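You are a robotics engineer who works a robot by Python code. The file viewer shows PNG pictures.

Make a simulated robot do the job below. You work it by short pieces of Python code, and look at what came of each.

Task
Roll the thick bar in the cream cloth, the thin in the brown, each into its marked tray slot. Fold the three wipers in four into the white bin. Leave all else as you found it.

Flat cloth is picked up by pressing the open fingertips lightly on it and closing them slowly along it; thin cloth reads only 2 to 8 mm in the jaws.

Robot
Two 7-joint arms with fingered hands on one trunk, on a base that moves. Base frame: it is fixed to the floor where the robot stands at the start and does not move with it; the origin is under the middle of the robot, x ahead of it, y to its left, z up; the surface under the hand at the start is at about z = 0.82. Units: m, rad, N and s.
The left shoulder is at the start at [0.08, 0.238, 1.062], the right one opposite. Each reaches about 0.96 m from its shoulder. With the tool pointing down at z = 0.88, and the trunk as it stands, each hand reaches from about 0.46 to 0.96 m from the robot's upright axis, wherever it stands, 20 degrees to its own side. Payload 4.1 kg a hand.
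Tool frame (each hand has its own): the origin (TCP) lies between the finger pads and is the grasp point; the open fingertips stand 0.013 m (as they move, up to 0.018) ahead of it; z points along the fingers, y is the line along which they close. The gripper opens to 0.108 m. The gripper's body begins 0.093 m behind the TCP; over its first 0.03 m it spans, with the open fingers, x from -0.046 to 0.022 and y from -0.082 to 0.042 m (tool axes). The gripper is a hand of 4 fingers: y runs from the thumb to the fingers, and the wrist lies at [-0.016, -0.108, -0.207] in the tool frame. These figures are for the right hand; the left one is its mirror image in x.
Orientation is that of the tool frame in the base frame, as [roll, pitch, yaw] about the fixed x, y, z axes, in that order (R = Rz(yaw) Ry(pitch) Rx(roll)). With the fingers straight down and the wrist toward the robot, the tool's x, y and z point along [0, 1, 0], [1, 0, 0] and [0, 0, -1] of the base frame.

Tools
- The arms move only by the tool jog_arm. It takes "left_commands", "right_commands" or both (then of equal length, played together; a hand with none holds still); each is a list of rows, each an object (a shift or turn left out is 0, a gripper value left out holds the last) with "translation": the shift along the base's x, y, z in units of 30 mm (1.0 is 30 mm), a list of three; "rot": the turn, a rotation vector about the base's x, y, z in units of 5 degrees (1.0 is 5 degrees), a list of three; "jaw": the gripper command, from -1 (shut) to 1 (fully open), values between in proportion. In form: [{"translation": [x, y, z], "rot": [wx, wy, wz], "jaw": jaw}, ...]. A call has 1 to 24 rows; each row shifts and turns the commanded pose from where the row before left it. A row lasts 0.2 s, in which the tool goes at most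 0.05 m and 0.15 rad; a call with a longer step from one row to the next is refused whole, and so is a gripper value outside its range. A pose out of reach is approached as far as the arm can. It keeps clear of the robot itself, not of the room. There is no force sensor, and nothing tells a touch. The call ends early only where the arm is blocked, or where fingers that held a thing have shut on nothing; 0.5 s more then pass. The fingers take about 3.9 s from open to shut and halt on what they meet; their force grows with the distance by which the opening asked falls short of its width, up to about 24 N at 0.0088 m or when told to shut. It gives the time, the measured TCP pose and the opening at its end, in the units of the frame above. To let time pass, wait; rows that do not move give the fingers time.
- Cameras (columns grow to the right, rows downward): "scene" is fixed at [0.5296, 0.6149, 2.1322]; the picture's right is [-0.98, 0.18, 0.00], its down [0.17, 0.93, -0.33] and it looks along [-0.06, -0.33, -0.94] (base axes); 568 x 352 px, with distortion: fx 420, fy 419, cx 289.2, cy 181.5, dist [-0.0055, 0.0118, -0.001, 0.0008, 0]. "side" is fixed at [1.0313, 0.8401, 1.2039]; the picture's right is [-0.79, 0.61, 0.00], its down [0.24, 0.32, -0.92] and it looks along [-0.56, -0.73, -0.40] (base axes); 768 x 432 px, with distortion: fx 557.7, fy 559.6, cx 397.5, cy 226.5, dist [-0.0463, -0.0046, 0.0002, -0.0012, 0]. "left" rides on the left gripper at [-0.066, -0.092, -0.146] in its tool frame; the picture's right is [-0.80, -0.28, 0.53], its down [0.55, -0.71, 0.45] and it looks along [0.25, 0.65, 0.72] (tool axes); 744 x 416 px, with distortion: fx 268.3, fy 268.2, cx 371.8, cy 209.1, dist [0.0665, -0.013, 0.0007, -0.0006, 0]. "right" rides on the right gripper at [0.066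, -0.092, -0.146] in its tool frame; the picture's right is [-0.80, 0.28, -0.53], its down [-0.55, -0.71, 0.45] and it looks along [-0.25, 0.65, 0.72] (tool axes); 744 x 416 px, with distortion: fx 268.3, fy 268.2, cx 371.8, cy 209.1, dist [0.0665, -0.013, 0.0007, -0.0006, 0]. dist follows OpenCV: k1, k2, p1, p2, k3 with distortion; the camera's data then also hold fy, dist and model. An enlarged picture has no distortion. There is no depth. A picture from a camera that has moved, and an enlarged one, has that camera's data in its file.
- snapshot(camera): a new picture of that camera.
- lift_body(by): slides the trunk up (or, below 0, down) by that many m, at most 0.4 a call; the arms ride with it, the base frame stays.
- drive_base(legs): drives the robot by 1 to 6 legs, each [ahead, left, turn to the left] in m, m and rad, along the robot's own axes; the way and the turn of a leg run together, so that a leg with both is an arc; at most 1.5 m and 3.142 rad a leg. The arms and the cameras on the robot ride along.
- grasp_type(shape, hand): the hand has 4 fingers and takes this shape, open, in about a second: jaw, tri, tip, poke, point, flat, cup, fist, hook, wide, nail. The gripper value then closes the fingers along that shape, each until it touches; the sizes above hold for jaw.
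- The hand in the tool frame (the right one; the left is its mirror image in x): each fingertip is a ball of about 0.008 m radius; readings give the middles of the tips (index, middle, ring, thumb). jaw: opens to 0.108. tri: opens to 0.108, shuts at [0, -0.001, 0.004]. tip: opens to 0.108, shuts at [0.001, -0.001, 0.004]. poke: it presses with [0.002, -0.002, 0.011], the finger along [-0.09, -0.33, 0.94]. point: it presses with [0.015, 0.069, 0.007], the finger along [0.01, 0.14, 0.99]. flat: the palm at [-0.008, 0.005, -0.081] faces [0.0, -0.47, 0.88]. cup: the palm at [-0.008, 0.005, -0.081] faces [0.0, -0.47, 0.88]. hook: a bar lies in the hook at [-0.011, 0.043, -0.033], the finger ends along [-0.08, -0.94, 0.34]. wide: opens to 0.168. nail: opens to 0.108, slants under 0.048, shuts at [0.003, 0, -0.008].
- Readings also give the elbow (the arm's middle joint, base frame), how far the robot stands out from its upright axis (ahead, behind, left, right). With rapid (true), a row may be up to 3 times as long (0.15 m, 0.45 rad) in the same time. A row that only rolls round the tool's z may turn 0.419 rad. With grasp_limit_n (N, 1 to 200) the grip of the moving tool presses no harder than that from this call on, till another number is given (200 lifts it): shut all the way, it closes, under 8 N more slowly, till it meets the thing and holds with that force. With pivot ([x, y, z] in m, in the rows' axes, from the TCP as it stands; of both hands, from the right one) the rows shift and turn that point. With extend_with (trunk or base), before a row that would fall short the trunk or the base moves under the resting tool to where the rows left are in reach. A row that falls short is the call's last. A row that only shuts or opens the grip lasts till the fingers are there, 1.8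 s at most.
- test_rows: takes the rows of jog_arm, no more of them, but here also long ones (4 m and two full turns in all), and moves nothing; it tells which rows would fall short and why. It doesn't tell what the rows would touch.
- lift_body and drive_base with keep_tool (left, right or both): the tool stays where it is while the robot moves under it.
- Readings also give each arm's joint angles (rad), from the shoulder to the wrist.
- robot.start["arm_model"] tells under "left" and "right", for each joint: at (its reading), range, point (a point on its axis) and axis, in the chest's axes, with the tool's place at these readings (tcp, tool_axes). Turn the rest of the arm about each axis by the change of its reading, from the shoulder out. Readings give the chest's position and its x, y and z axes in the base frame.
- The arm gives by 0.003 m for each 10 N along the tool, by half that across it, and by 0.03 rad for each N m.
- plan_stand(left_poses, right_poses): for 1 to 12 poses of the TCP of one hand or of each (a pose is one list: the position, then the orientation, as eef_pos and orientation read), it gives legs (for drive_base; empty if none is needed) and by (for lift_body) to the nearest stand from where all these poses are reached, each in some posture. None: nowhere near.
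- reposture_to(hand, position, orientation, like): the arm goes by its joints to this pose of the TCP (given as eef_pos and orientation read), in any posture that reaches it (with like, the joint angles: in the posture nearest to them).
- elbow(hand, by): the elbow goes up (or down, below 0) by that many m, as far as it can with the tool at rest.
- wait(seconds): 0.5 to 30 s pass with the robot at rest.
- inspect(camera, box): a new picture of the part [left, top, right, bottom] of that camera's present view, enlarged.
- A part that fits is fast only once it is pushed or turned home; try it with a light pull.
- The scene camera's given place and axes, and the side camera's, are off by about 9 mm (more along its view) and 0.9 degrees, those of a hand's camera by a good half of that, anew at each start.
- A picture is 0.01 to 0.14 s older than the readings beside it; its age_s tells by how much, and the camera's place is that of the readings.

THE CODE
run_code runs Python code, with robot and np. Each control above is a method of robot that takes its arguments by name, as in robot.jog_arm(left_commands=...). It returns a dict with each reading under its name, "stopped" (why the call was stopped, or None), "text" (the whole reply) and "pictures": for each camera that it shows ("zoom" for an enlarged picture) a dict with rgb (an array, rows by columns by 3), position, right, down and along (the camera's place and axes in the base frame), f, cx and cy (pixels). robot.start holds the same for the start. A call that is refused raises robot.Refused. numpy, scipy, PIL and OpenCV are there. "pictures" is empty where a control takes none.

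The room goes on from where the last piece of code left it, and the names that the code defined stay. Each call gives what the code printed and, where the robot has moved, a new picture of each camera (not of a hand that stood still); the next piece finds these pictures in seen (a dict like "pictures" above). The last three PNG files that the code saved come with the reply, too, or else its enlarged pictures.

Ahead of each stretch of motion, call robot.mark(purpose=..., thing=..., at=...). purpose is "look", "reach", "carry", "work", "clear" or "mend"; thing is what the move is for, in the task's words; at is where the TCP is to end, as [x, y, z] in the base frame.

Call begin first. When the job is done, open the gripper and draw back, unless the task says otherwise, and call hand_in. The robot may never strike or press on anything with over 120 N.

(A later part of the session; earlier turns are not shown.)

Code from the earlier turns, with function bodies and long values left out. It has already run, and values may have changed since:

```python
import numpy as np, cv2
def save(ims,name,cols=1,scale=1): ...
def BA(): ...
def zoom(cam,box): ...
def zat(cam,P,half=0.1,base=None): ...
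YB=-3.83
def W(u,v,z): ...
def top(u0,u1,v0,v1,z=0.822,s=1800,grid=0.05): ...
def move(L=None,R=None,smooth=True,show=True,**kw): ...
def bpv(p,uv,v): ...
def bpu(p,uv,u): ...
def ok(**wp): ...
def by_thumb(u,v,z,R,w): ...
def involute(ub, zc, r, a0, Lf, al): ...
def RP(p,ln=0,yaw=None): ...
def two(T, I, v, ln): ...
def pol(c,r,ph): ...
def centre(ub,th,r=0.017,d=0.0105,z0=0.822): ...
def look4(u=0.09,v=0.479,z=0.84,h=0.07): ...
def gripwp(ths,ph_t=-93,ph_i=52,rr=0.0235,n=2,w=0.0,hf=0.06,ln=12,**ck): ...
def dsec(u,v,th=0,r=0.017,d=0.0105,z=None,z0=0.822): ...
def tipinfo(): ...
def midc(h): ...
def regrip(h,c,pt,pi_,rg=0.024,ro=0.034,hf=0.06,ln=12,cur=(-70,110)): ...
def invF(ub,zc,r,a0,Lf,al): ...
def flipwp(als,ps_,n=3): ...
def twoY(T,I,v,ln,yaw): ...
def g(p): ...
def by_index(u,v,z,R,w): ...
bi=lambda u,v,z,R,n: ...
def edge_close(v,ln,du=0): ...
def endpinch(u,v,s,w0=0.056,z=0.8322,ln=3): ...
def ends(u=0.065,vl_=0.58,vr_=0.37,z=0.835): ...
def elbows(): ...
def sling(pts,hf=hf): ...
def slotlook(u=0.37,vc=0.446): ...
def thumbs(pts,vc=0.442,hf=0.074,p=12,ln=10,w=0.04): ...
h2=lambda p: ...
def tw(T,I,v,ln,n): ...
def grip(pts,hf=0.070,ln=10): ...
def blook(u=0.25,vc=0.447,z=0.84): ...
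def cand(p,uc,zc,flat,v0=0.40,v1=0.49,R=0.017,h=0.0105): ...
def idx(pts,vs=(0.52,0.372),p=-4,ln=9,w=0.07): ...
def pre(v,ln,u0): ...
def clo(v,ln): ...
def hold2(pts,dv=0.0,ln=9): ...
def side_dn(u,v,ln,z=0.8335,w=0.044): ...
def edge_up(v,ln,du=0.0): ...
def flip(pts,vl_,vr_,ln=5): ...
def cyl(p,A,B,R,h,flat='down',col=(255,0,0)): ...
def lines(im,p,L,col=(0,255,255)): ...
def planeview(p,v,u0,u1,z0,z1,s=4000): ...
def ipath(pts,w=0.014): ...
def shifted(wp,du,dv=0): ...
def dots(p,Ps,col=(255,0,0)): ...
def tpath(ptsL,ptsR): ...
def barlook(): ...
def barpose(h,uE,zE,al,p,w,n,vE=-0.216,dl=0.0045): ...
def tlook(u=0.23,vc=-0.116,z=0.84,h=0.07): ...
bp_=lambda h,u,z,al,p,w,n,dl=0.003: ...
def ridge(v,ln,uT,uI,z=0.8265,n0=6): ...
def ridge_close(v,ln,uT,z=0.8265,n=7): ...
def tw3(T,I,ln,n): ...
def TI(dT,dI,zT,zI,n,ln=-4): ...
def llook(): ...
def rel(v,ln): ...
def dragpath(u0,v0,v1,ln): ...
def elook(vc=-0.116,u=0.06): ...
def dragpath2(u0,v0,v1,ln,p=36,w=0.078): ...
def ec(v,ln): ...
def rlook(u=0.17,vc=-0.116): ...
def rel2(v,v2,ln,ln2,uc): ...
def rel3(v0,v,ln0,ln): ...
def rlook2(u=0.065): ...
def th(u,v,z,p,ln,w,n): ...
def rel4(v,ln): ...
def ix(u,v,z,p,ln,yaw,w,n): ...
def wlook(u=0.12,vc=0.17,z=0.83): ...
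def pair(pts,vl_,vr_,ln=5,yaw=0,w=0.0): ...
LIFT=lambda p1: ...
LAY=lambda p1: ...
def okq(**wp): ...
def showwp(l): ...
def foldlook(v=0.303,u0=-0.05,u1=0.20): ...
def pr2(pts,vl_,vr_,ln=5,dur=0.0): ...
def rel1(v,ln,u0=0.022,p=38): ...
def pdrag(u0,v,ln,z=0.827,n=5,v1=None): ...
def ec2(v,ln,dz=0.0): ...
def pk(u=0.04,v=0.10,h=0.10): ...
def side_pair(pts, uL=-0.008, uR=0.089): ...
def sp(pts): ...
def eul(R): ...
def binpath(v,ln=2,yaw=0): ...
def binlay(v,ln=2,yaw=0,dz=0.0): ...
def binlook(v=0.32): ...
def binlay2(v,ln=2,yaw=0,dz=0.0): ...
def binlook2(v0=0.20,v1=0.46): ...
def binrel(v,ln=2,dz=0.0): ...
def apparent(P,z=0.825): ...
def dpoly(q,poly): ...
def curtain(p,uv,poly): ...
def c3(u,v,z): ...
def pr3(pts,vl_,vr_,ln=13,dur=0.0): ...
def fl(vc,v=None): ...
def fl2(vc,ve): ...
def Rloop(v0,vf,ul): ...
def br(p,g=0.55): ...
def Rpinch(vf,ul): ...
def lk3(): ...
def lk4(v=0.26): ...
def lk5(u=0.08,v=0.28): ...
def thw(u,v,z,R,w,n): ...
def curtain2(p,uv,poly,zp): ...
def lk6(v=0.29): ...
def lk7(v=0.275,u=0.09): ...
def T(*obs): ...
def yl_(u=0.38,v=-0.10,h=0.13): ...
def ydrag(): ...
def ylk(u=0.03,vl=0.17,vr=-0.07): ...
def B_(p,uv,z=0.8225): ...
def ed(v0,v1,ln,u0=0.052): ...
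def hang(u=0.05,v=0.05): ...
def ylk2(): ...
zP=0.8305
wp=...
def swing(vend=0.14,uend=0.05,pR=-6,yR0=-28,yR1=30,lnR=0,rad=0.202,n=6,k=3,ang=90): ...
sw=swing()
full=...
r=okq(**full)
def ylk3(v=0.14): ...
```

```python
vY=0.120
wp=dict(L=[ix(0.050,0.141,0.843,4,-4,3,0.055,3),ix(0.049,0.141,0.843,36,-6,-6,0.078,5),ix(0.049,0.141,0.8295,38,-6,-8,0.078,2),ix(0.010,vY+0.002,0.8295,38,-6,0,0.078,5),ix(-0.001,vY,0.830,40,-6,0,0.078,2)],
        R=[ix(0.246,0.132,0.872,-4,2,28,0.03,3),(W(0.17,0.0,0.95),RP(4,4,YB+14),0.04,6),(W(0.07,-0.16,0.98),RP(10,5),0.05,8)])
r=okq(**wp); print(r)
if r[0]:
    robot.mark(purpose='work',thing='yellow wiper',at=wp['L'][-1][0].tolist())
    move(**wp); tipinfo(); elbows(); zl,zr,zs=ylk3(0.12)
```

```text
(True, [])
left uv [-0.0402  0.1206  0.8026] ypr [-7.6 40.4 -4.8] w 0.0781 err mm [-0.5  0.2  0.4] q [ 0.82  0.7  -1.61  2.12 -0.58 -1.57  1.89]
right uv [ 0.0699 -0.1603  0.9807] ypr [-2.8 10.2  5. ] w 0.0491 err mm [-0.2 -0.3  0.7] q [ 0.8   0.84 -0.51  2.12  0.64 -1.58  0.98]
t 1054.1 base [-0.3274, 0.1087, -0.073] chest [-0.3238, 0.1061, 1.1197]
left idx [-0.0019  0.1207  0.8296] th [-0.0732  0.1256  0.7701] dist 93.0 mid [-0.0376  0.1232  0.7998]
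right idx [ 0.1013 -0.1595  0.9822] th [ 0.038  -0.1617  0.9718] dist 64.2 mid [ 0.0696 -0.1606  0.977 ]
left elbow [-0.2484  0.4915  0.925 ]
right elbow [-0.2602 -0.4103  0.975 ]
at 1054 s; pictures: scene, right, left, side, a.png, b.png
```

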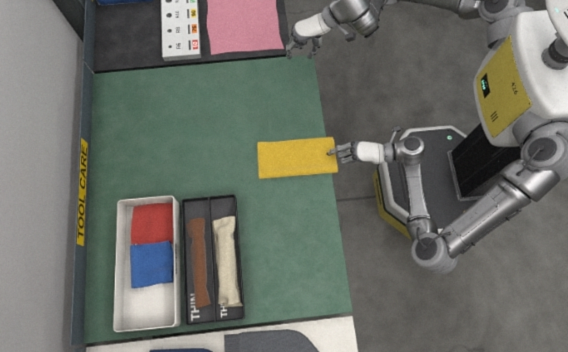

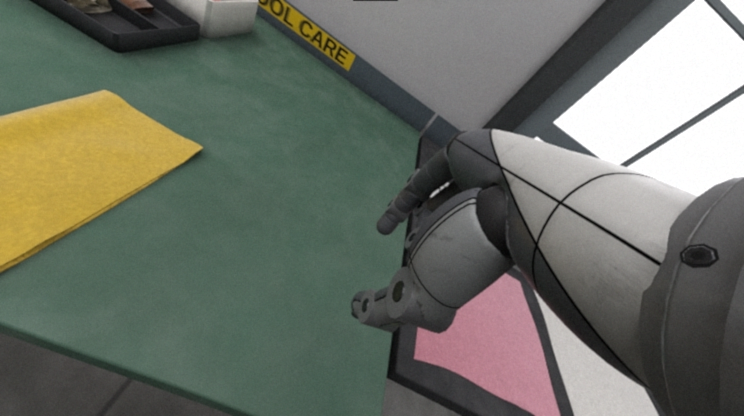

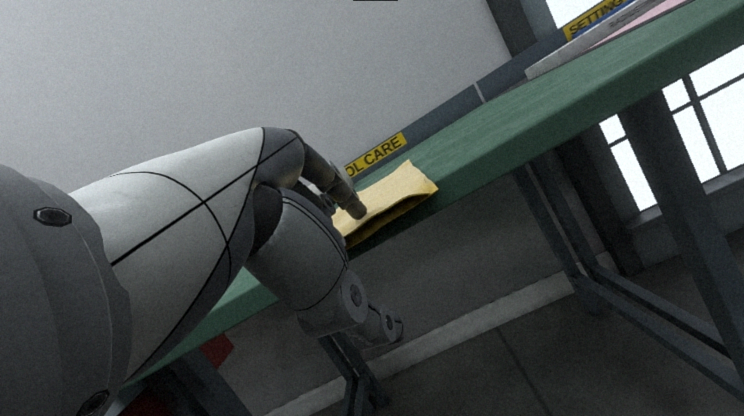

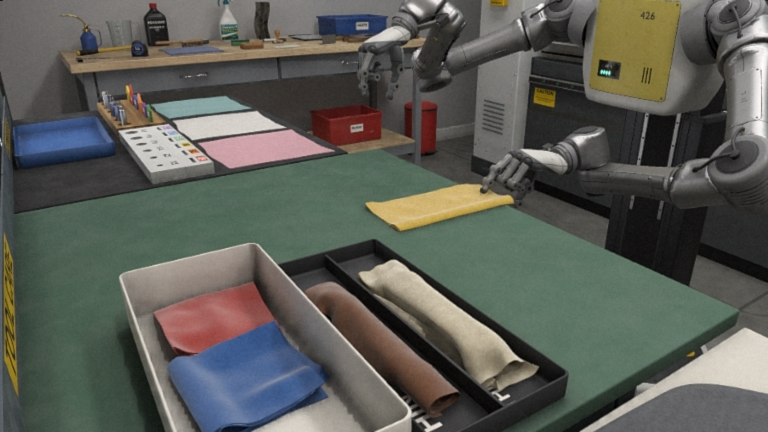

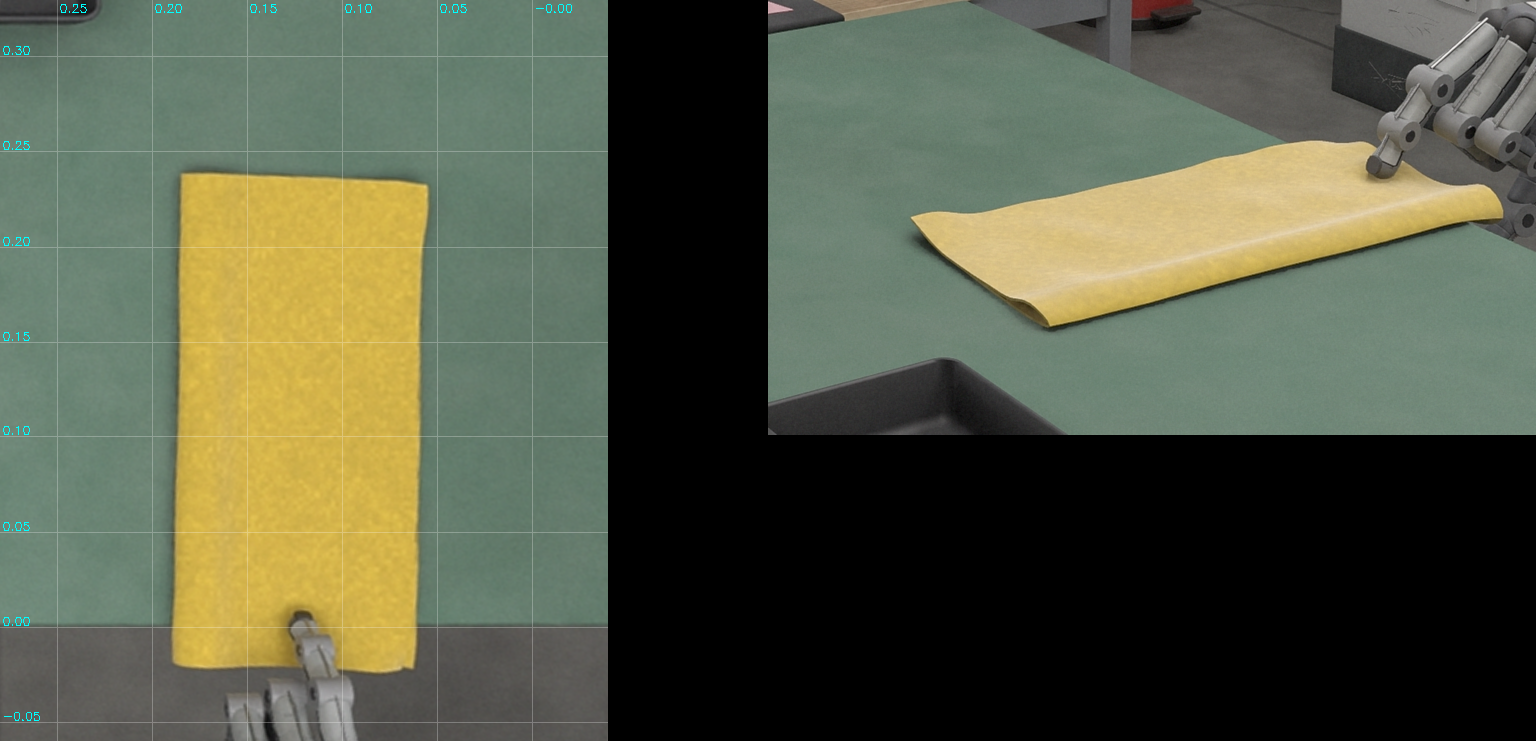

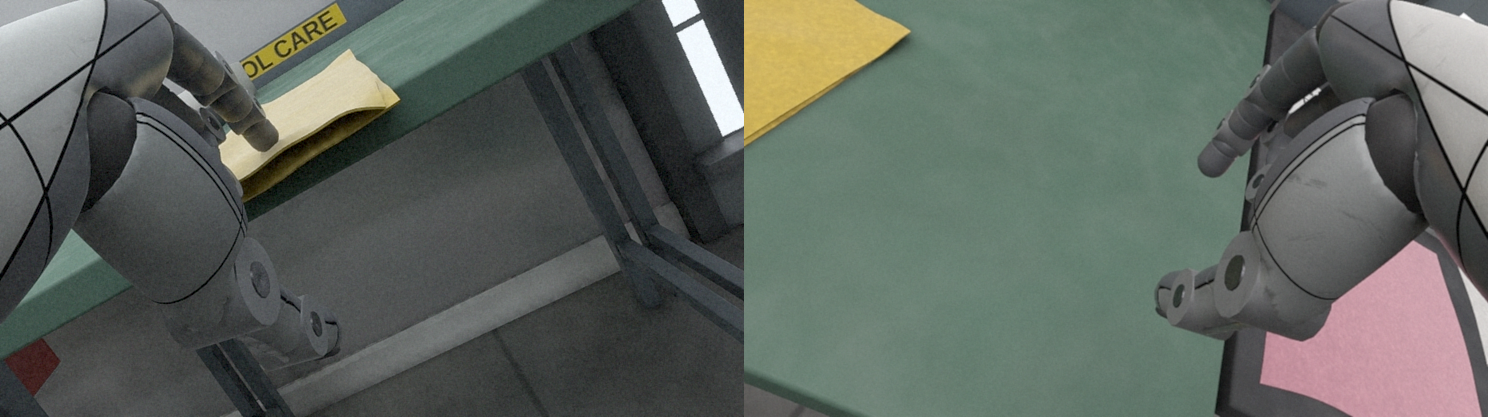

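```python
vY=0.126
wp=dict(L=[ix(-0.002,0.123,0.838,44,-6,0,0.072,2)]+ec2(vY,-6,0.004))
r=okq(**wp); print(r)
if r[0]:
    robot.mark(purpose='reach',thing='yellow wiper',at=wp['L'][-2][0].tolist())
    move(**wp); tipinfo(); zl,zr,zs=ylk3(0.12)
```

```text
(True, [])
left uv [-0.0082  0.1257  0.8337] ypr [-8.8 55.3 -3.4] w 0.0 err mm [-0.2 -0.3  0.7] q [ 0.85  0.71 -1.64  1.99 -0.81 -1.56  1.97]
right uv [ 0.0702 -0.1598  0.9806] ypr [-2.9 10.1  4.8] w 0.0491 err mm [0.2 0.2 0.6] q [ 0.8   0.84 -0.51  2.12  0.65 -1.58  0.98]
t 1058.9 base [-0.3274, 0.1087, -0.073] chest [-0.3235, 0.1064, 1.1193]
left idx [-0.0039  0.1229  0.8336] th [-0.0126  0.1243  0.8206] dist 15.7 mid [-0.0082  0.1236  0.8271]
right idx [ 0.1017 -0.1589  0.982 ] th [ 0.0384 -0.1612  0.9718] dist 64.2 mid [ 0.07   -0.1601  0.9769]
at 1059 s; pictures: scene, left, side, a.png, b.png
```

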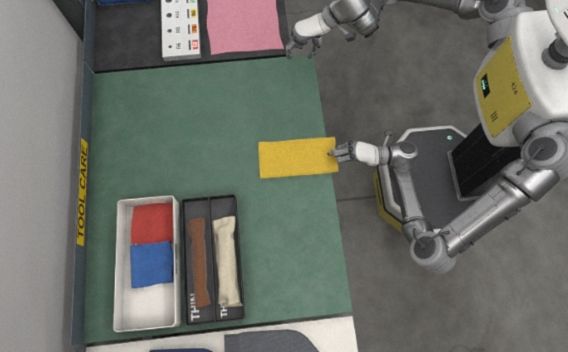

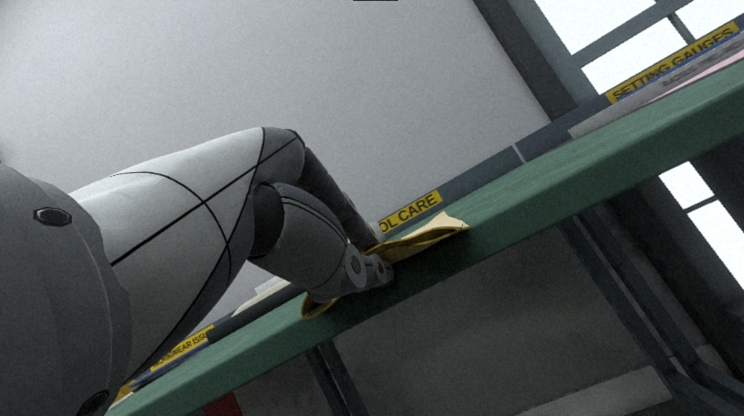

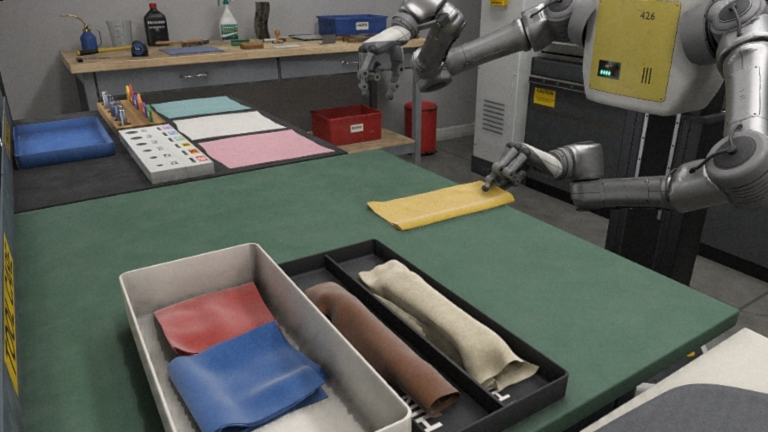

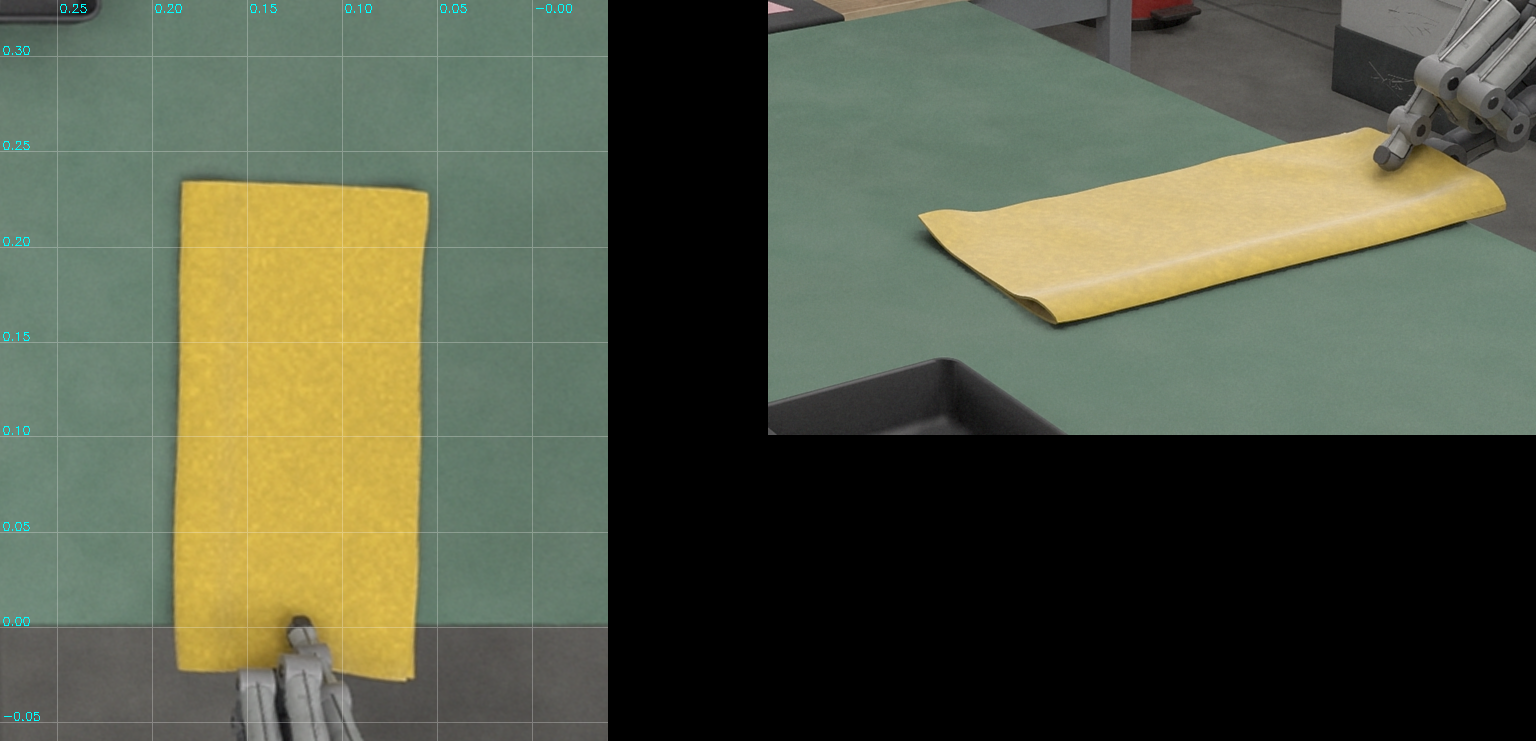

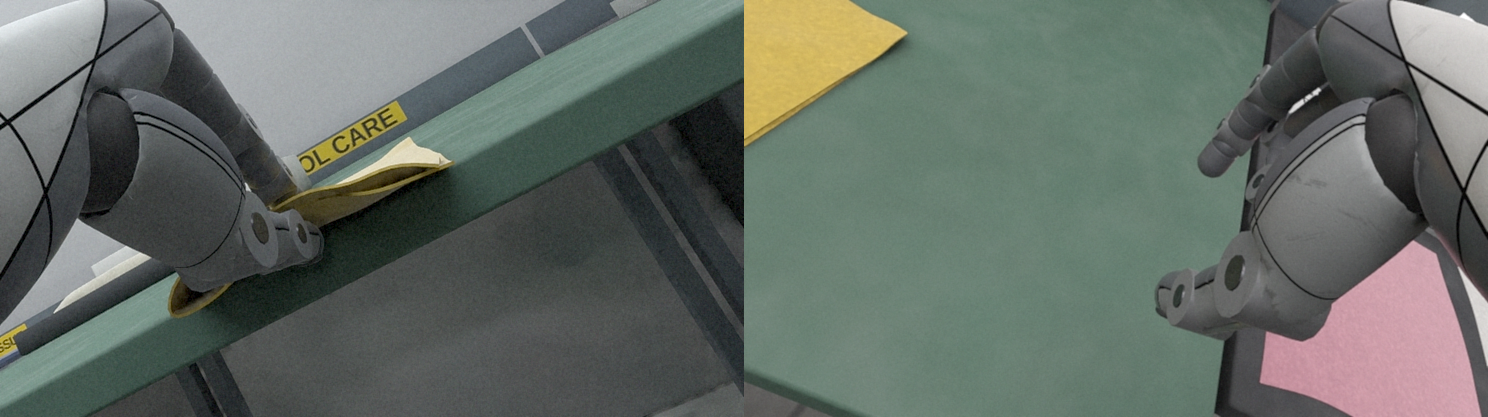

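```python
vS=0.14
wp=dict(L=[(W(-0.004,0.126,0.864),RP(50,-6),0.0,2),(W(0.014,0.130,0.94),RP(41,-6),0.0,3),(W(0.022,0.136,1.02),RP(31,-6),0.0,3),(W(0.014,vS,1.078),RP(22,-6),0.0,3)])
r=okq(**wp); print(r)
if r[0]:
    robot.mark(purpose='work',thing='yellow wiper',at=wp['L'][-1][0].tolist())
    move(**wp); tipinfo(); zs,zl,zr=hang(0.02,vS)
    zl1=zoom('left',[330,200,700,416]); zr1=zoom('right',[0,60,300,400]); save([br(zl1,0.7),br(zr1,0.8)],'b.png',2)
```

```text
(True, [])
left uv [0.0141 0.1404 1.0781] ypr [-6.2 22.2 -5.6] w 0.0 err mm [0.1 0.3 0.1] q [ 1.35  0.92 -1.07  2.35  0.62 -1.65  1.62]
right uv [ 0.0701 -0.1598  0.9806] ypr [-2.9 10.1  4.8] w 0.0491 err mm [0.1 0.2 0.6] q [ 0.8   0.84 -0.51  2.12  0.65 -1.59  0.98]
t 1061.8 base [-0.3274, 0.1087, -0.073] chest [-0.3233, 0.1064, 1.1189]
left idx [0.0176 0.1376 1.0756] th [0.0032 0.139  1.0695] dist 15.7 mid [0.0104 0.1383 1.0725]
right idx [ 0.1016 -0.159   0.9821] th [ 0.0383 -0.1612  0.9718] dist 64.2 mid [ 0.07   -0.1601  0.977 ]
at 1066 s; pictures: scene, left, side, a.png, b.png
```

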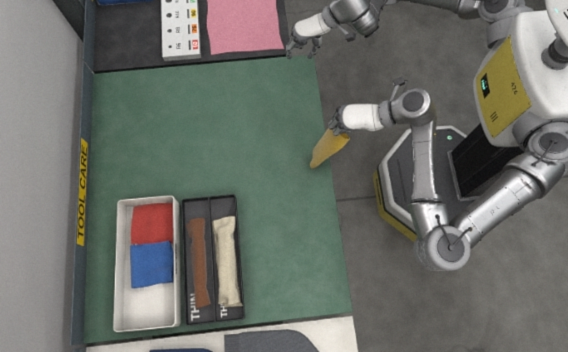

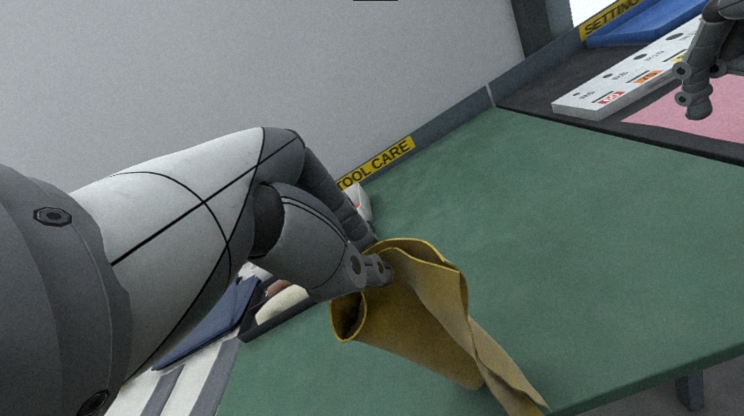

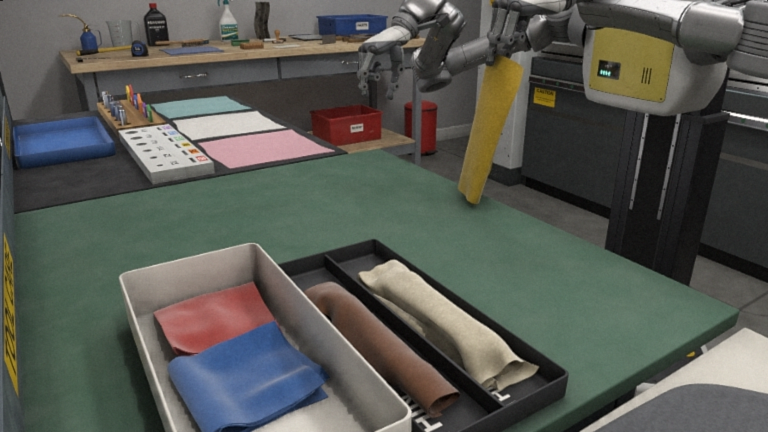

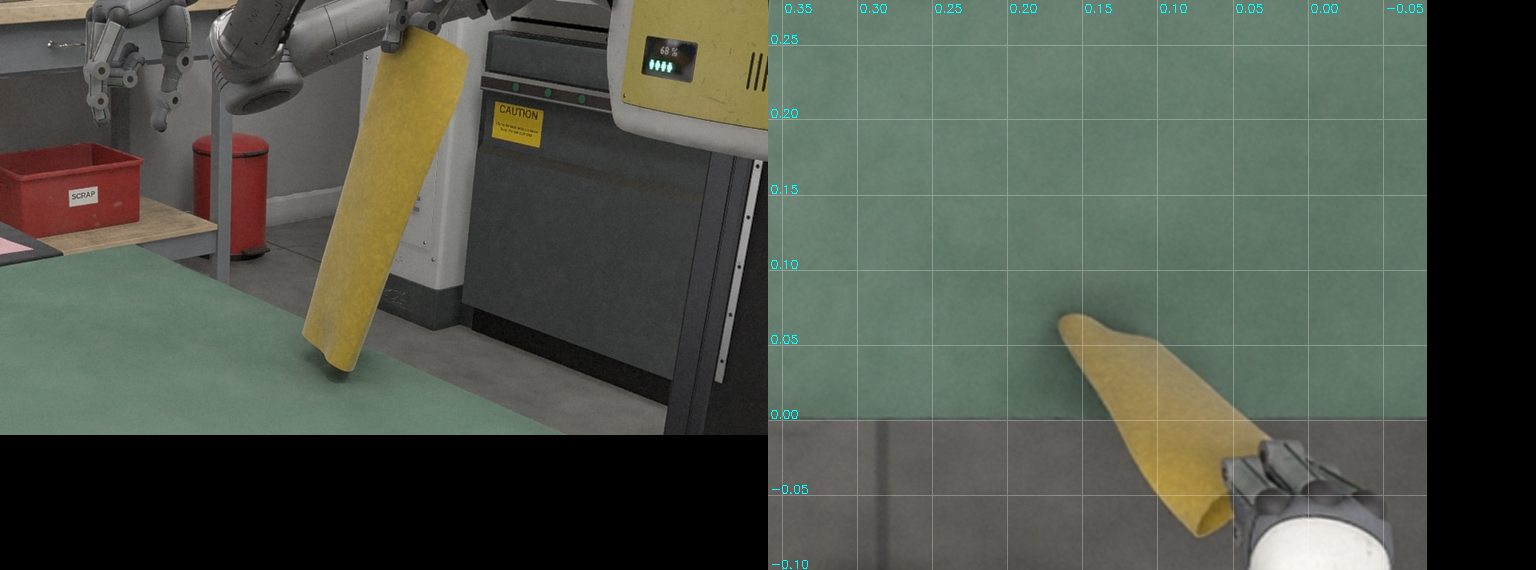

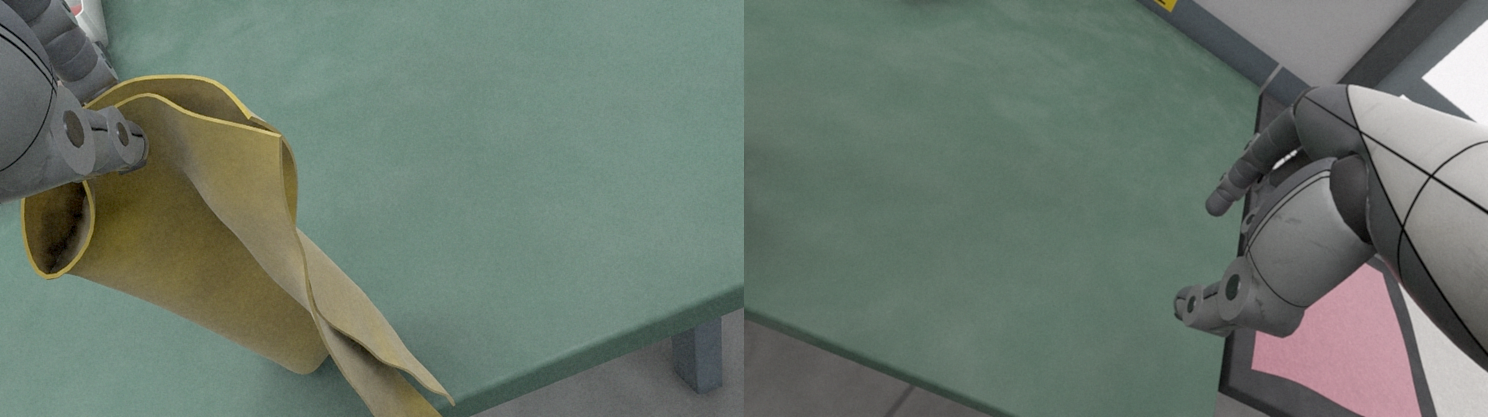

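```python
wp=dict(L=[(W(0.036,vS,1.072),RP(11,-6),0.0,3),(W(0.066,vS,1.046),RP(9,-5),0.0,2),(W(0.122,vS,0.995),RP(9,-5),0.0,3)])
r=okq(**wp); print(r)
if r[0]:
    move(**wp); zs=fl(vS); zl1=zoom('left',[250,180,700,416]); save([br(zl1,0.7)],'b.png')
```

```text
(True, [])
left uv [0.1223 0.1403 0.9955] ypr [-4.4  9.1 -4.9] w 0.0 err mm [0.3 0.3 0.5] q [ 1.31  0.8  -1.11  1.91  0.75 -1.41  1.41]
right uv [ 0.0698 -0.1597  0.9809] ypr [-2.9 10.1  4.8] w 0.0491 err mm [-0.2  0.3  0.9] q [ 0.8   0.84 -0.51  2.12  0.65 -1.58  0.99]
t 1067.8 base [-0.3274, 0.1087, -0.073] chest [-0.3231, 0.1065, 1.1197]
at 1069 s; pictures: scene, left, side, a.png, b.png
```

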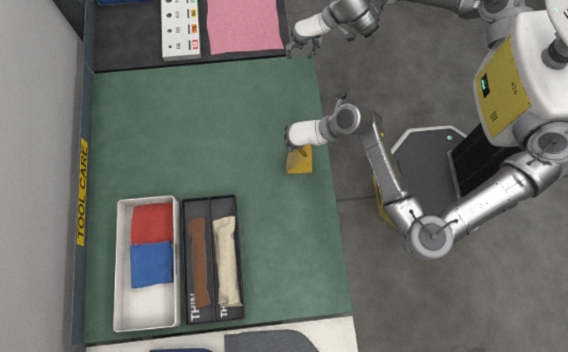

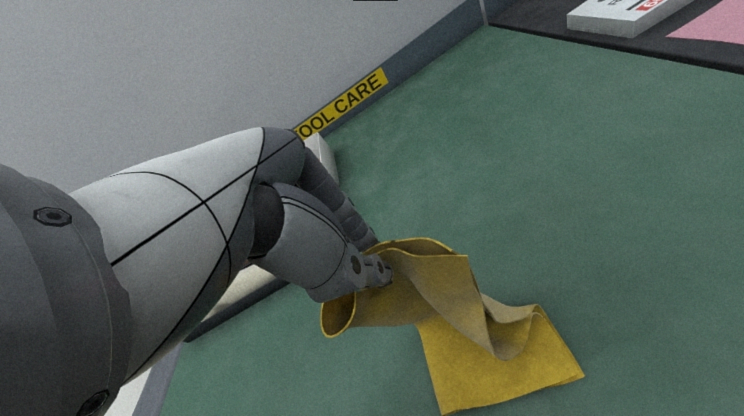

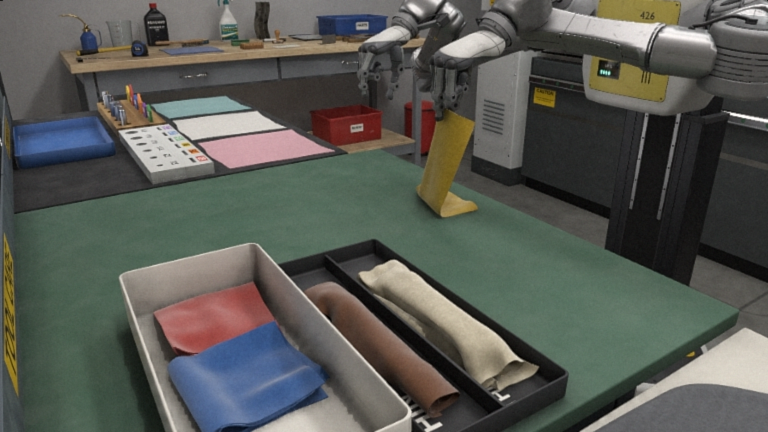

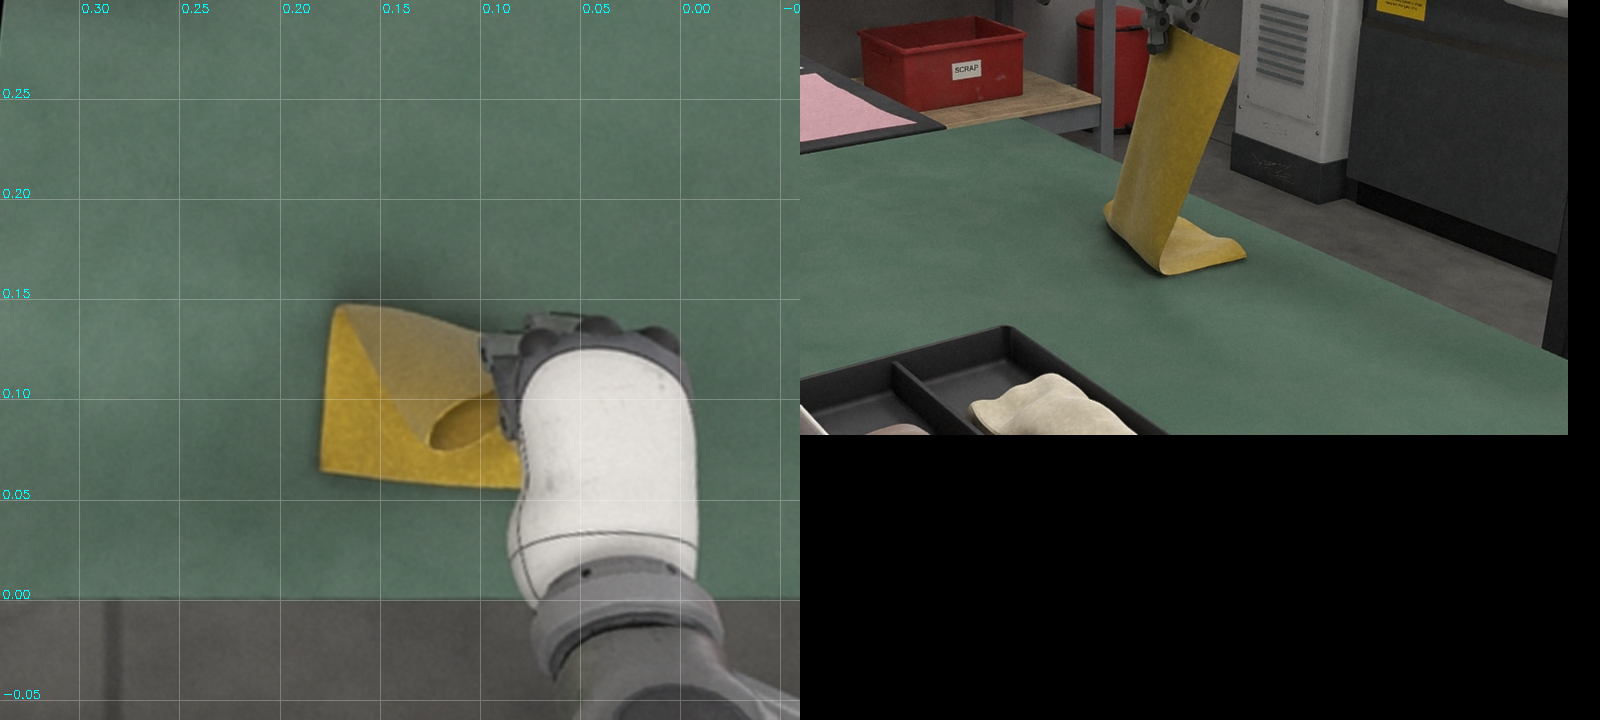

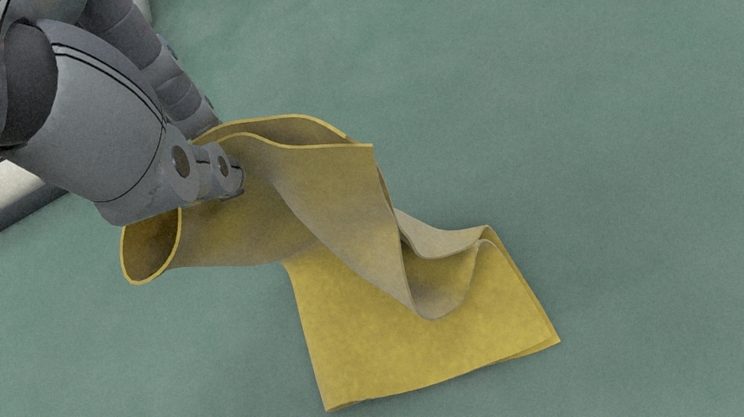

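```python
wp=dict(L=[(W(0.188,0.124,0.962),RP(11,-4),0.0,3),(W(0.236,0.114,0.922),RP(12,-3),0.0,3),(W(0.252,0.112,0.903),RP(13,-3),0.0,2)])
r=okq(**wp); print(r)
if r[0]:
    move(**wp); zs=fl(0.12); zl1=zoom('left',[250,180,700,416]); save([br(zl1,0.7)],'b.png')
```

```text
(True, [])
left uv [0.2523 0.1119 0.903 ] ypr [-4.6 12.9 -2.9] w 0.0 err mm [ 0.3 -0.1  0. ] q [ 1.29  0.53 -1.23  1.32  0.59 -1.07  1.27]
right uv [ 0.0704 -0.1602  0.9805] ypr [-2.9 10.1  4.8] w 0.0491 err mm [ 0.3 -0.2  0.5] q [ 0.8   0.84 -0.51  2.13  0.65 -1.58  0.99]
t 1071.0 base [-0.3274, 0.1087, -0.073] chest [-0.3223, 0.1059, 1.1194]
at 1071 s; pictures: scene, left, side, a.png, b.png
```

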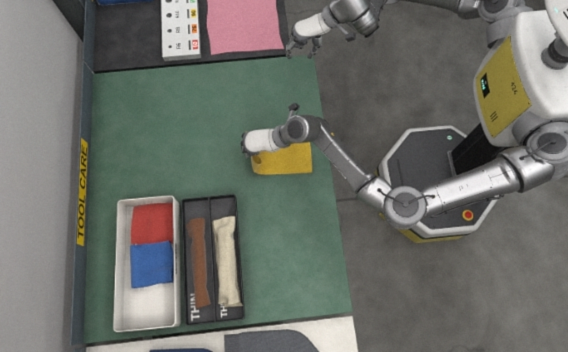

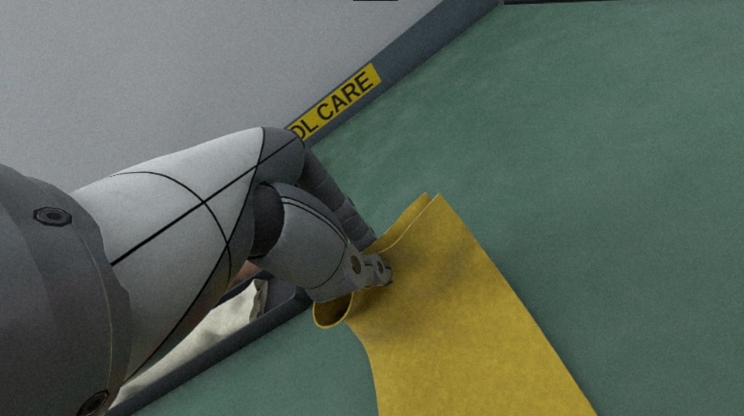

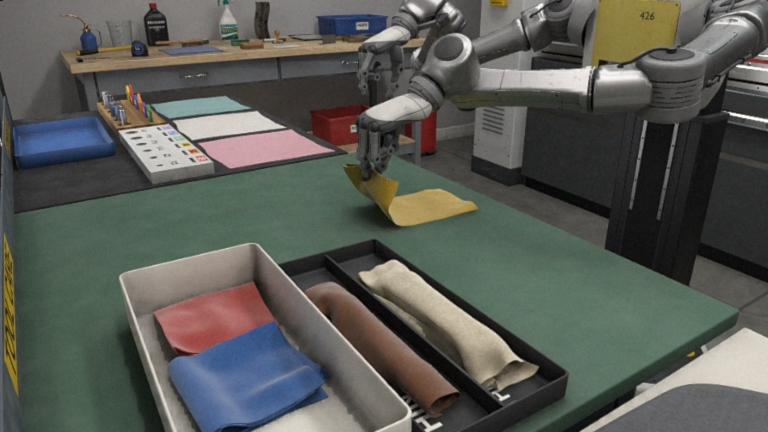

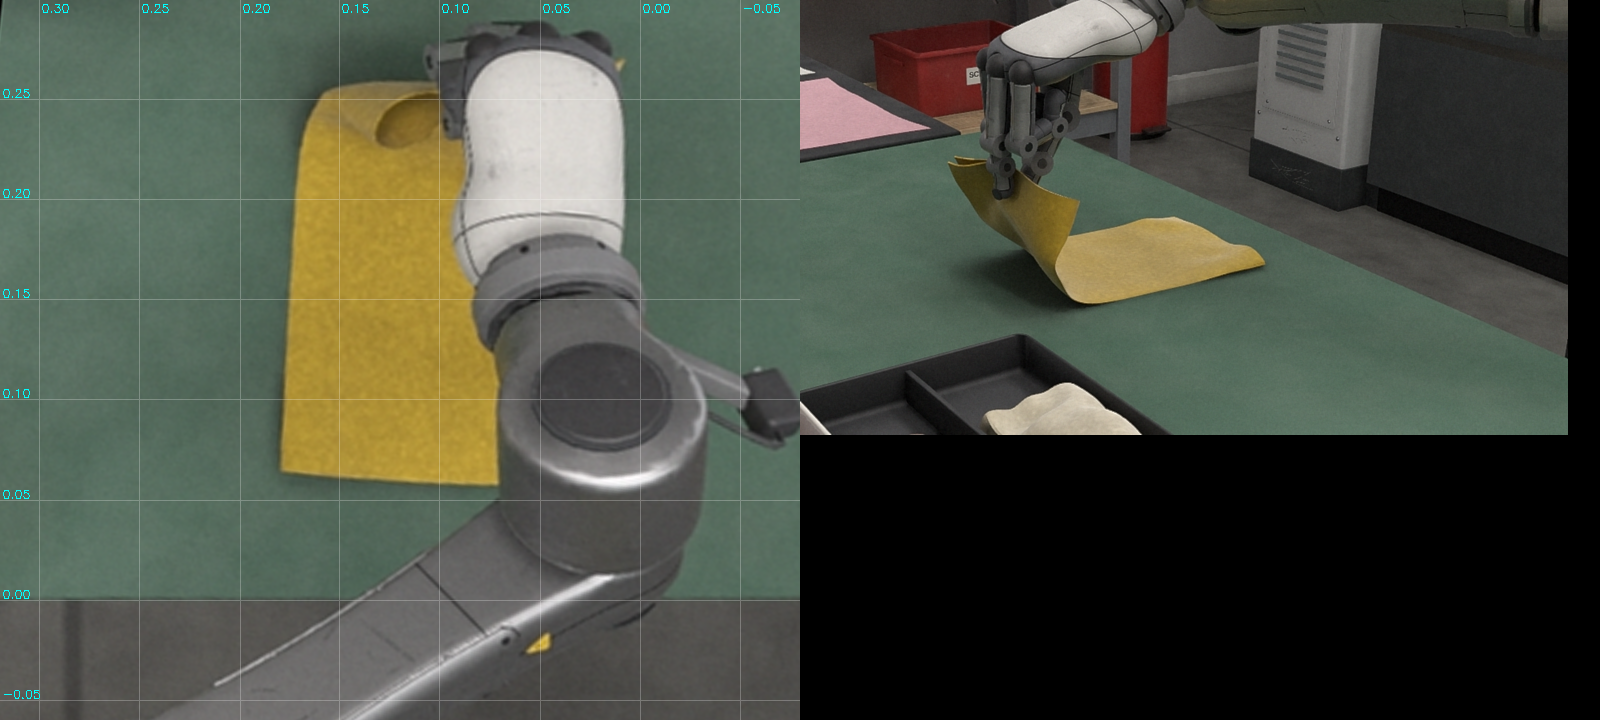

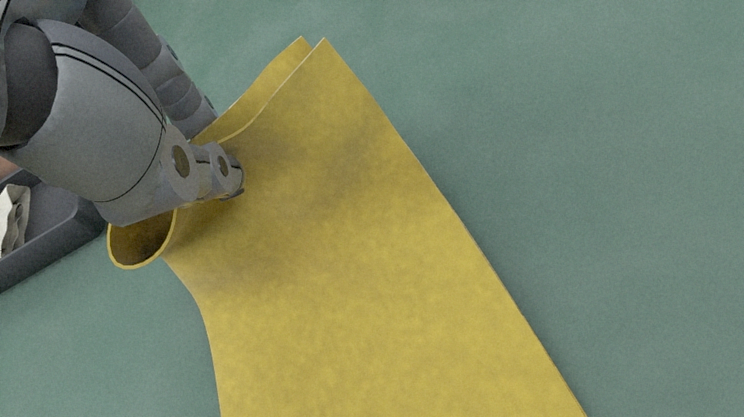

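```python
wp=dict(L=[(W(0.205,0.113,0.914),RP(21,-3),0.0,2),(W(0.155,0.115,0.911),RP(30,-2),0.0,2),(W(0.112,0.117,0.890),RP(37,-2),0.0,3)])
r=okq(**wp); print(r)
def lk8(v=0.118,u=0.12):
    z1=zat('side',W(u,v+0.01,0.84),0.07); zl=zoom('left',[250,130,650,416]); a=top(u-0.13,u+0.13,v-0.14,v+0.14,0.828,2400,0.05); zr=zoom('right',[0,130,250,330])
    save([br(z1,0.7),br(zl,0.7)],'a.png',2); save([br({'rgb':a},0.8),br(zr,0.8)],'b.png',2); return z1,zl,zr
if r[0]:
    robot.mark(purpose='work',thing='yellow wiper',at=W(0.079,0.118,0.846).tolist())
    move(**wp); z1,zl,zr=lk8()
```

```text
(True, [])
left uv [0.1119 0.1168 0.8904] ypr [-5.1 37.3 -1.8] w 0.0 err mm [-0.1 -0.2  0.4] q [ 1.02  0.68 -1.33  1.9  -0.19 -1.36  1.68]
right uv [ 0.0703 -0.1599  0.9806] ypr [-2.9 10.1  4.8] w 0.0491 err mm [0.3 0.1 0.6] q [ 0.8   0.84 -0.51  2.12  0.65 -1.58  0.99]
t 1073.2 base [-0.3274, 0.1087, -0.073] chest [-0.323, 0.1063, 1.1192]
at 1074 s; pictures: scene, left, side, a.png, b.png
```

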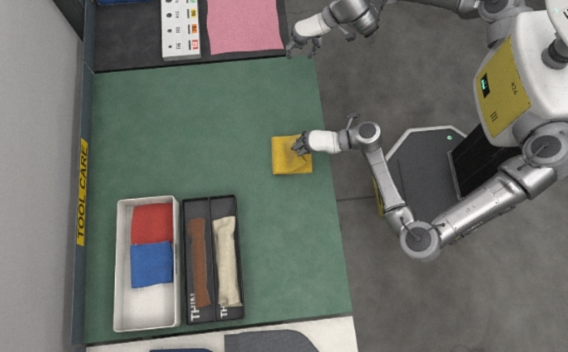

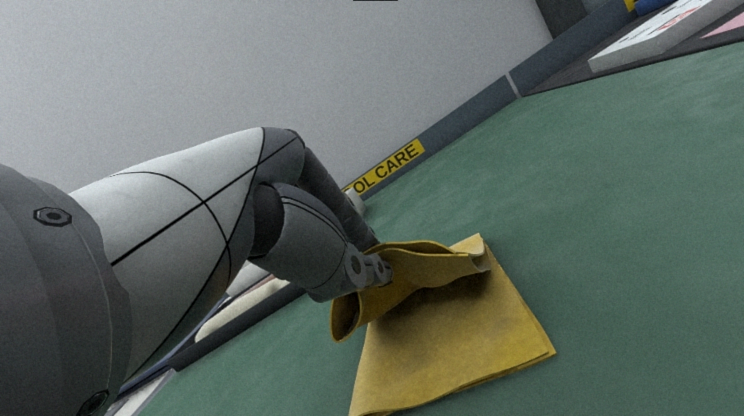

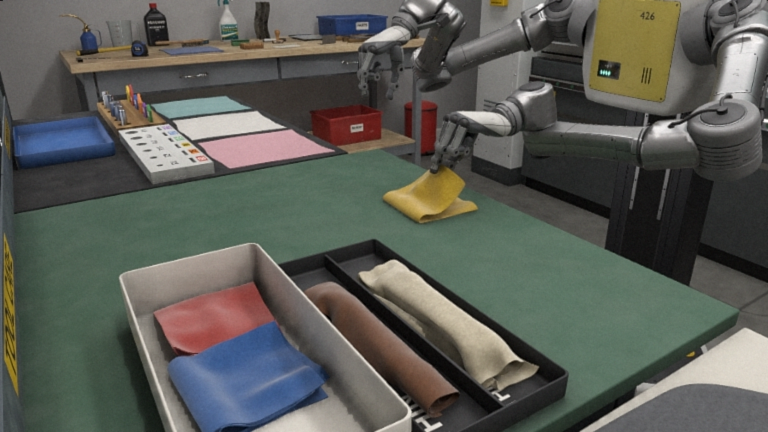

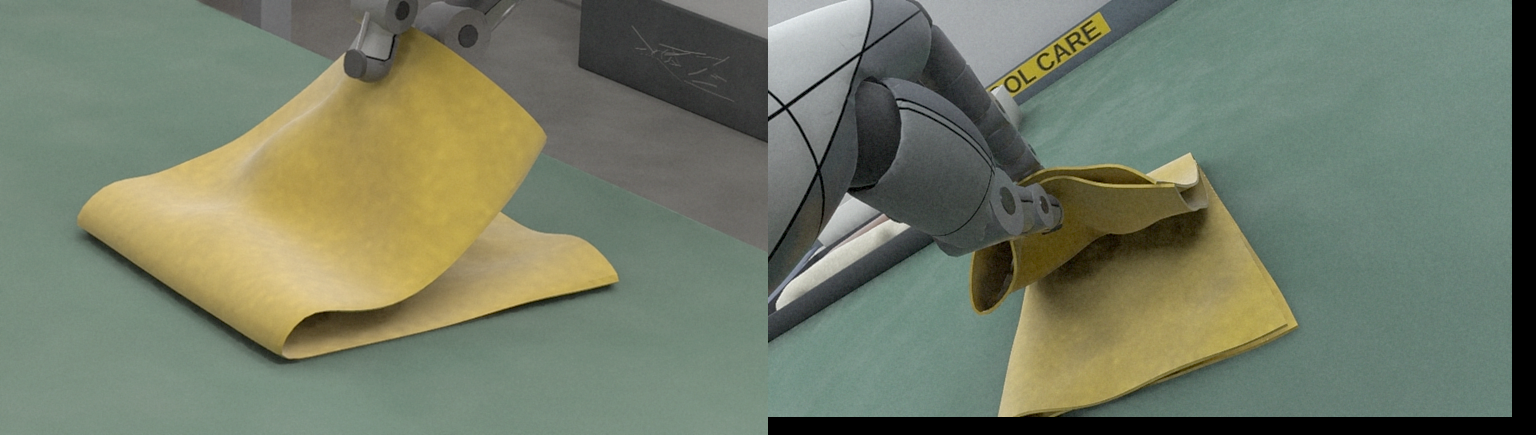

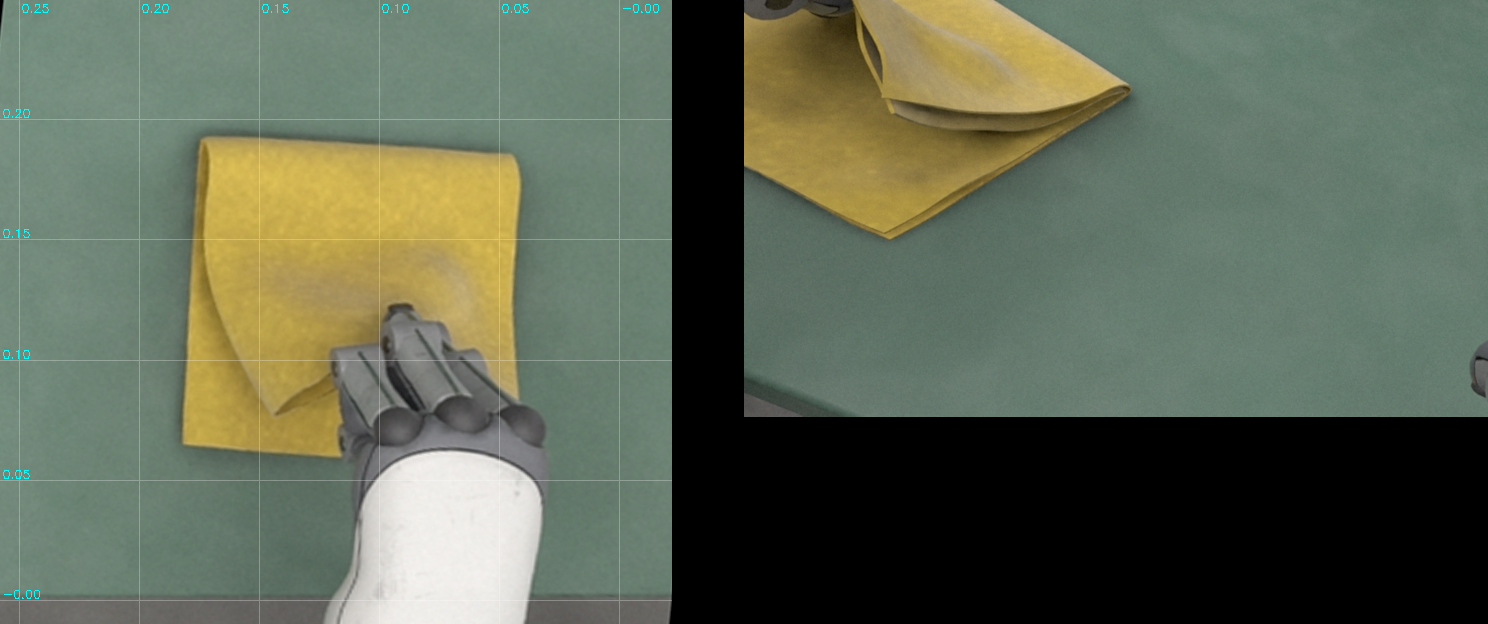

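```python
wp=dict(L=[(W(0.090,0.116,0.866),RP(38,-1),0.0,2),(W(0.079,0.115,0.847),RP(38,0),0.0,3)])
r=okq(**wp); print(r)
if r[0]:
    move(**wp); tipinfo(); z1,zl,zr=lk8()
```

```text
(True, [])
left uv [0.0791 0.1148 0.8475] ypr [-3.7 38.2 -0.2] w 0.0 err mm [ 0.1 -0.2  0.5] q [ 0.94  0.64 -1.39  1.91 -0.31 -1.44  1.71]
right uv [ 0.0703 -0.16    0.9805] ypr [-2.9 10.1  4.8] w 0.0491 err mm [0.3 0.  0.5] q [ 0.8   0.84 -0.51  2.12  0.65 -1.58  0.99]
t 1075.1 base [-0.3274, 0.1087, -0.073] chest [-0.3231, 0.1062, 1.1203]
left idx [0.0834 0.1124 0.8459] th [0.0711 0.1138 0.8361] dist 15.8 mid [0.0772 0.1131 0.841 ]
right idx [ 0.1018 -0.1591  0.9819] th [ 0.0385 -0.1614  0.9717] dist 64.2 mid [ 0.0702 -0.1602  0.9768]
at 1075 s; pictures: scene, left, side, a.png, b.png
```

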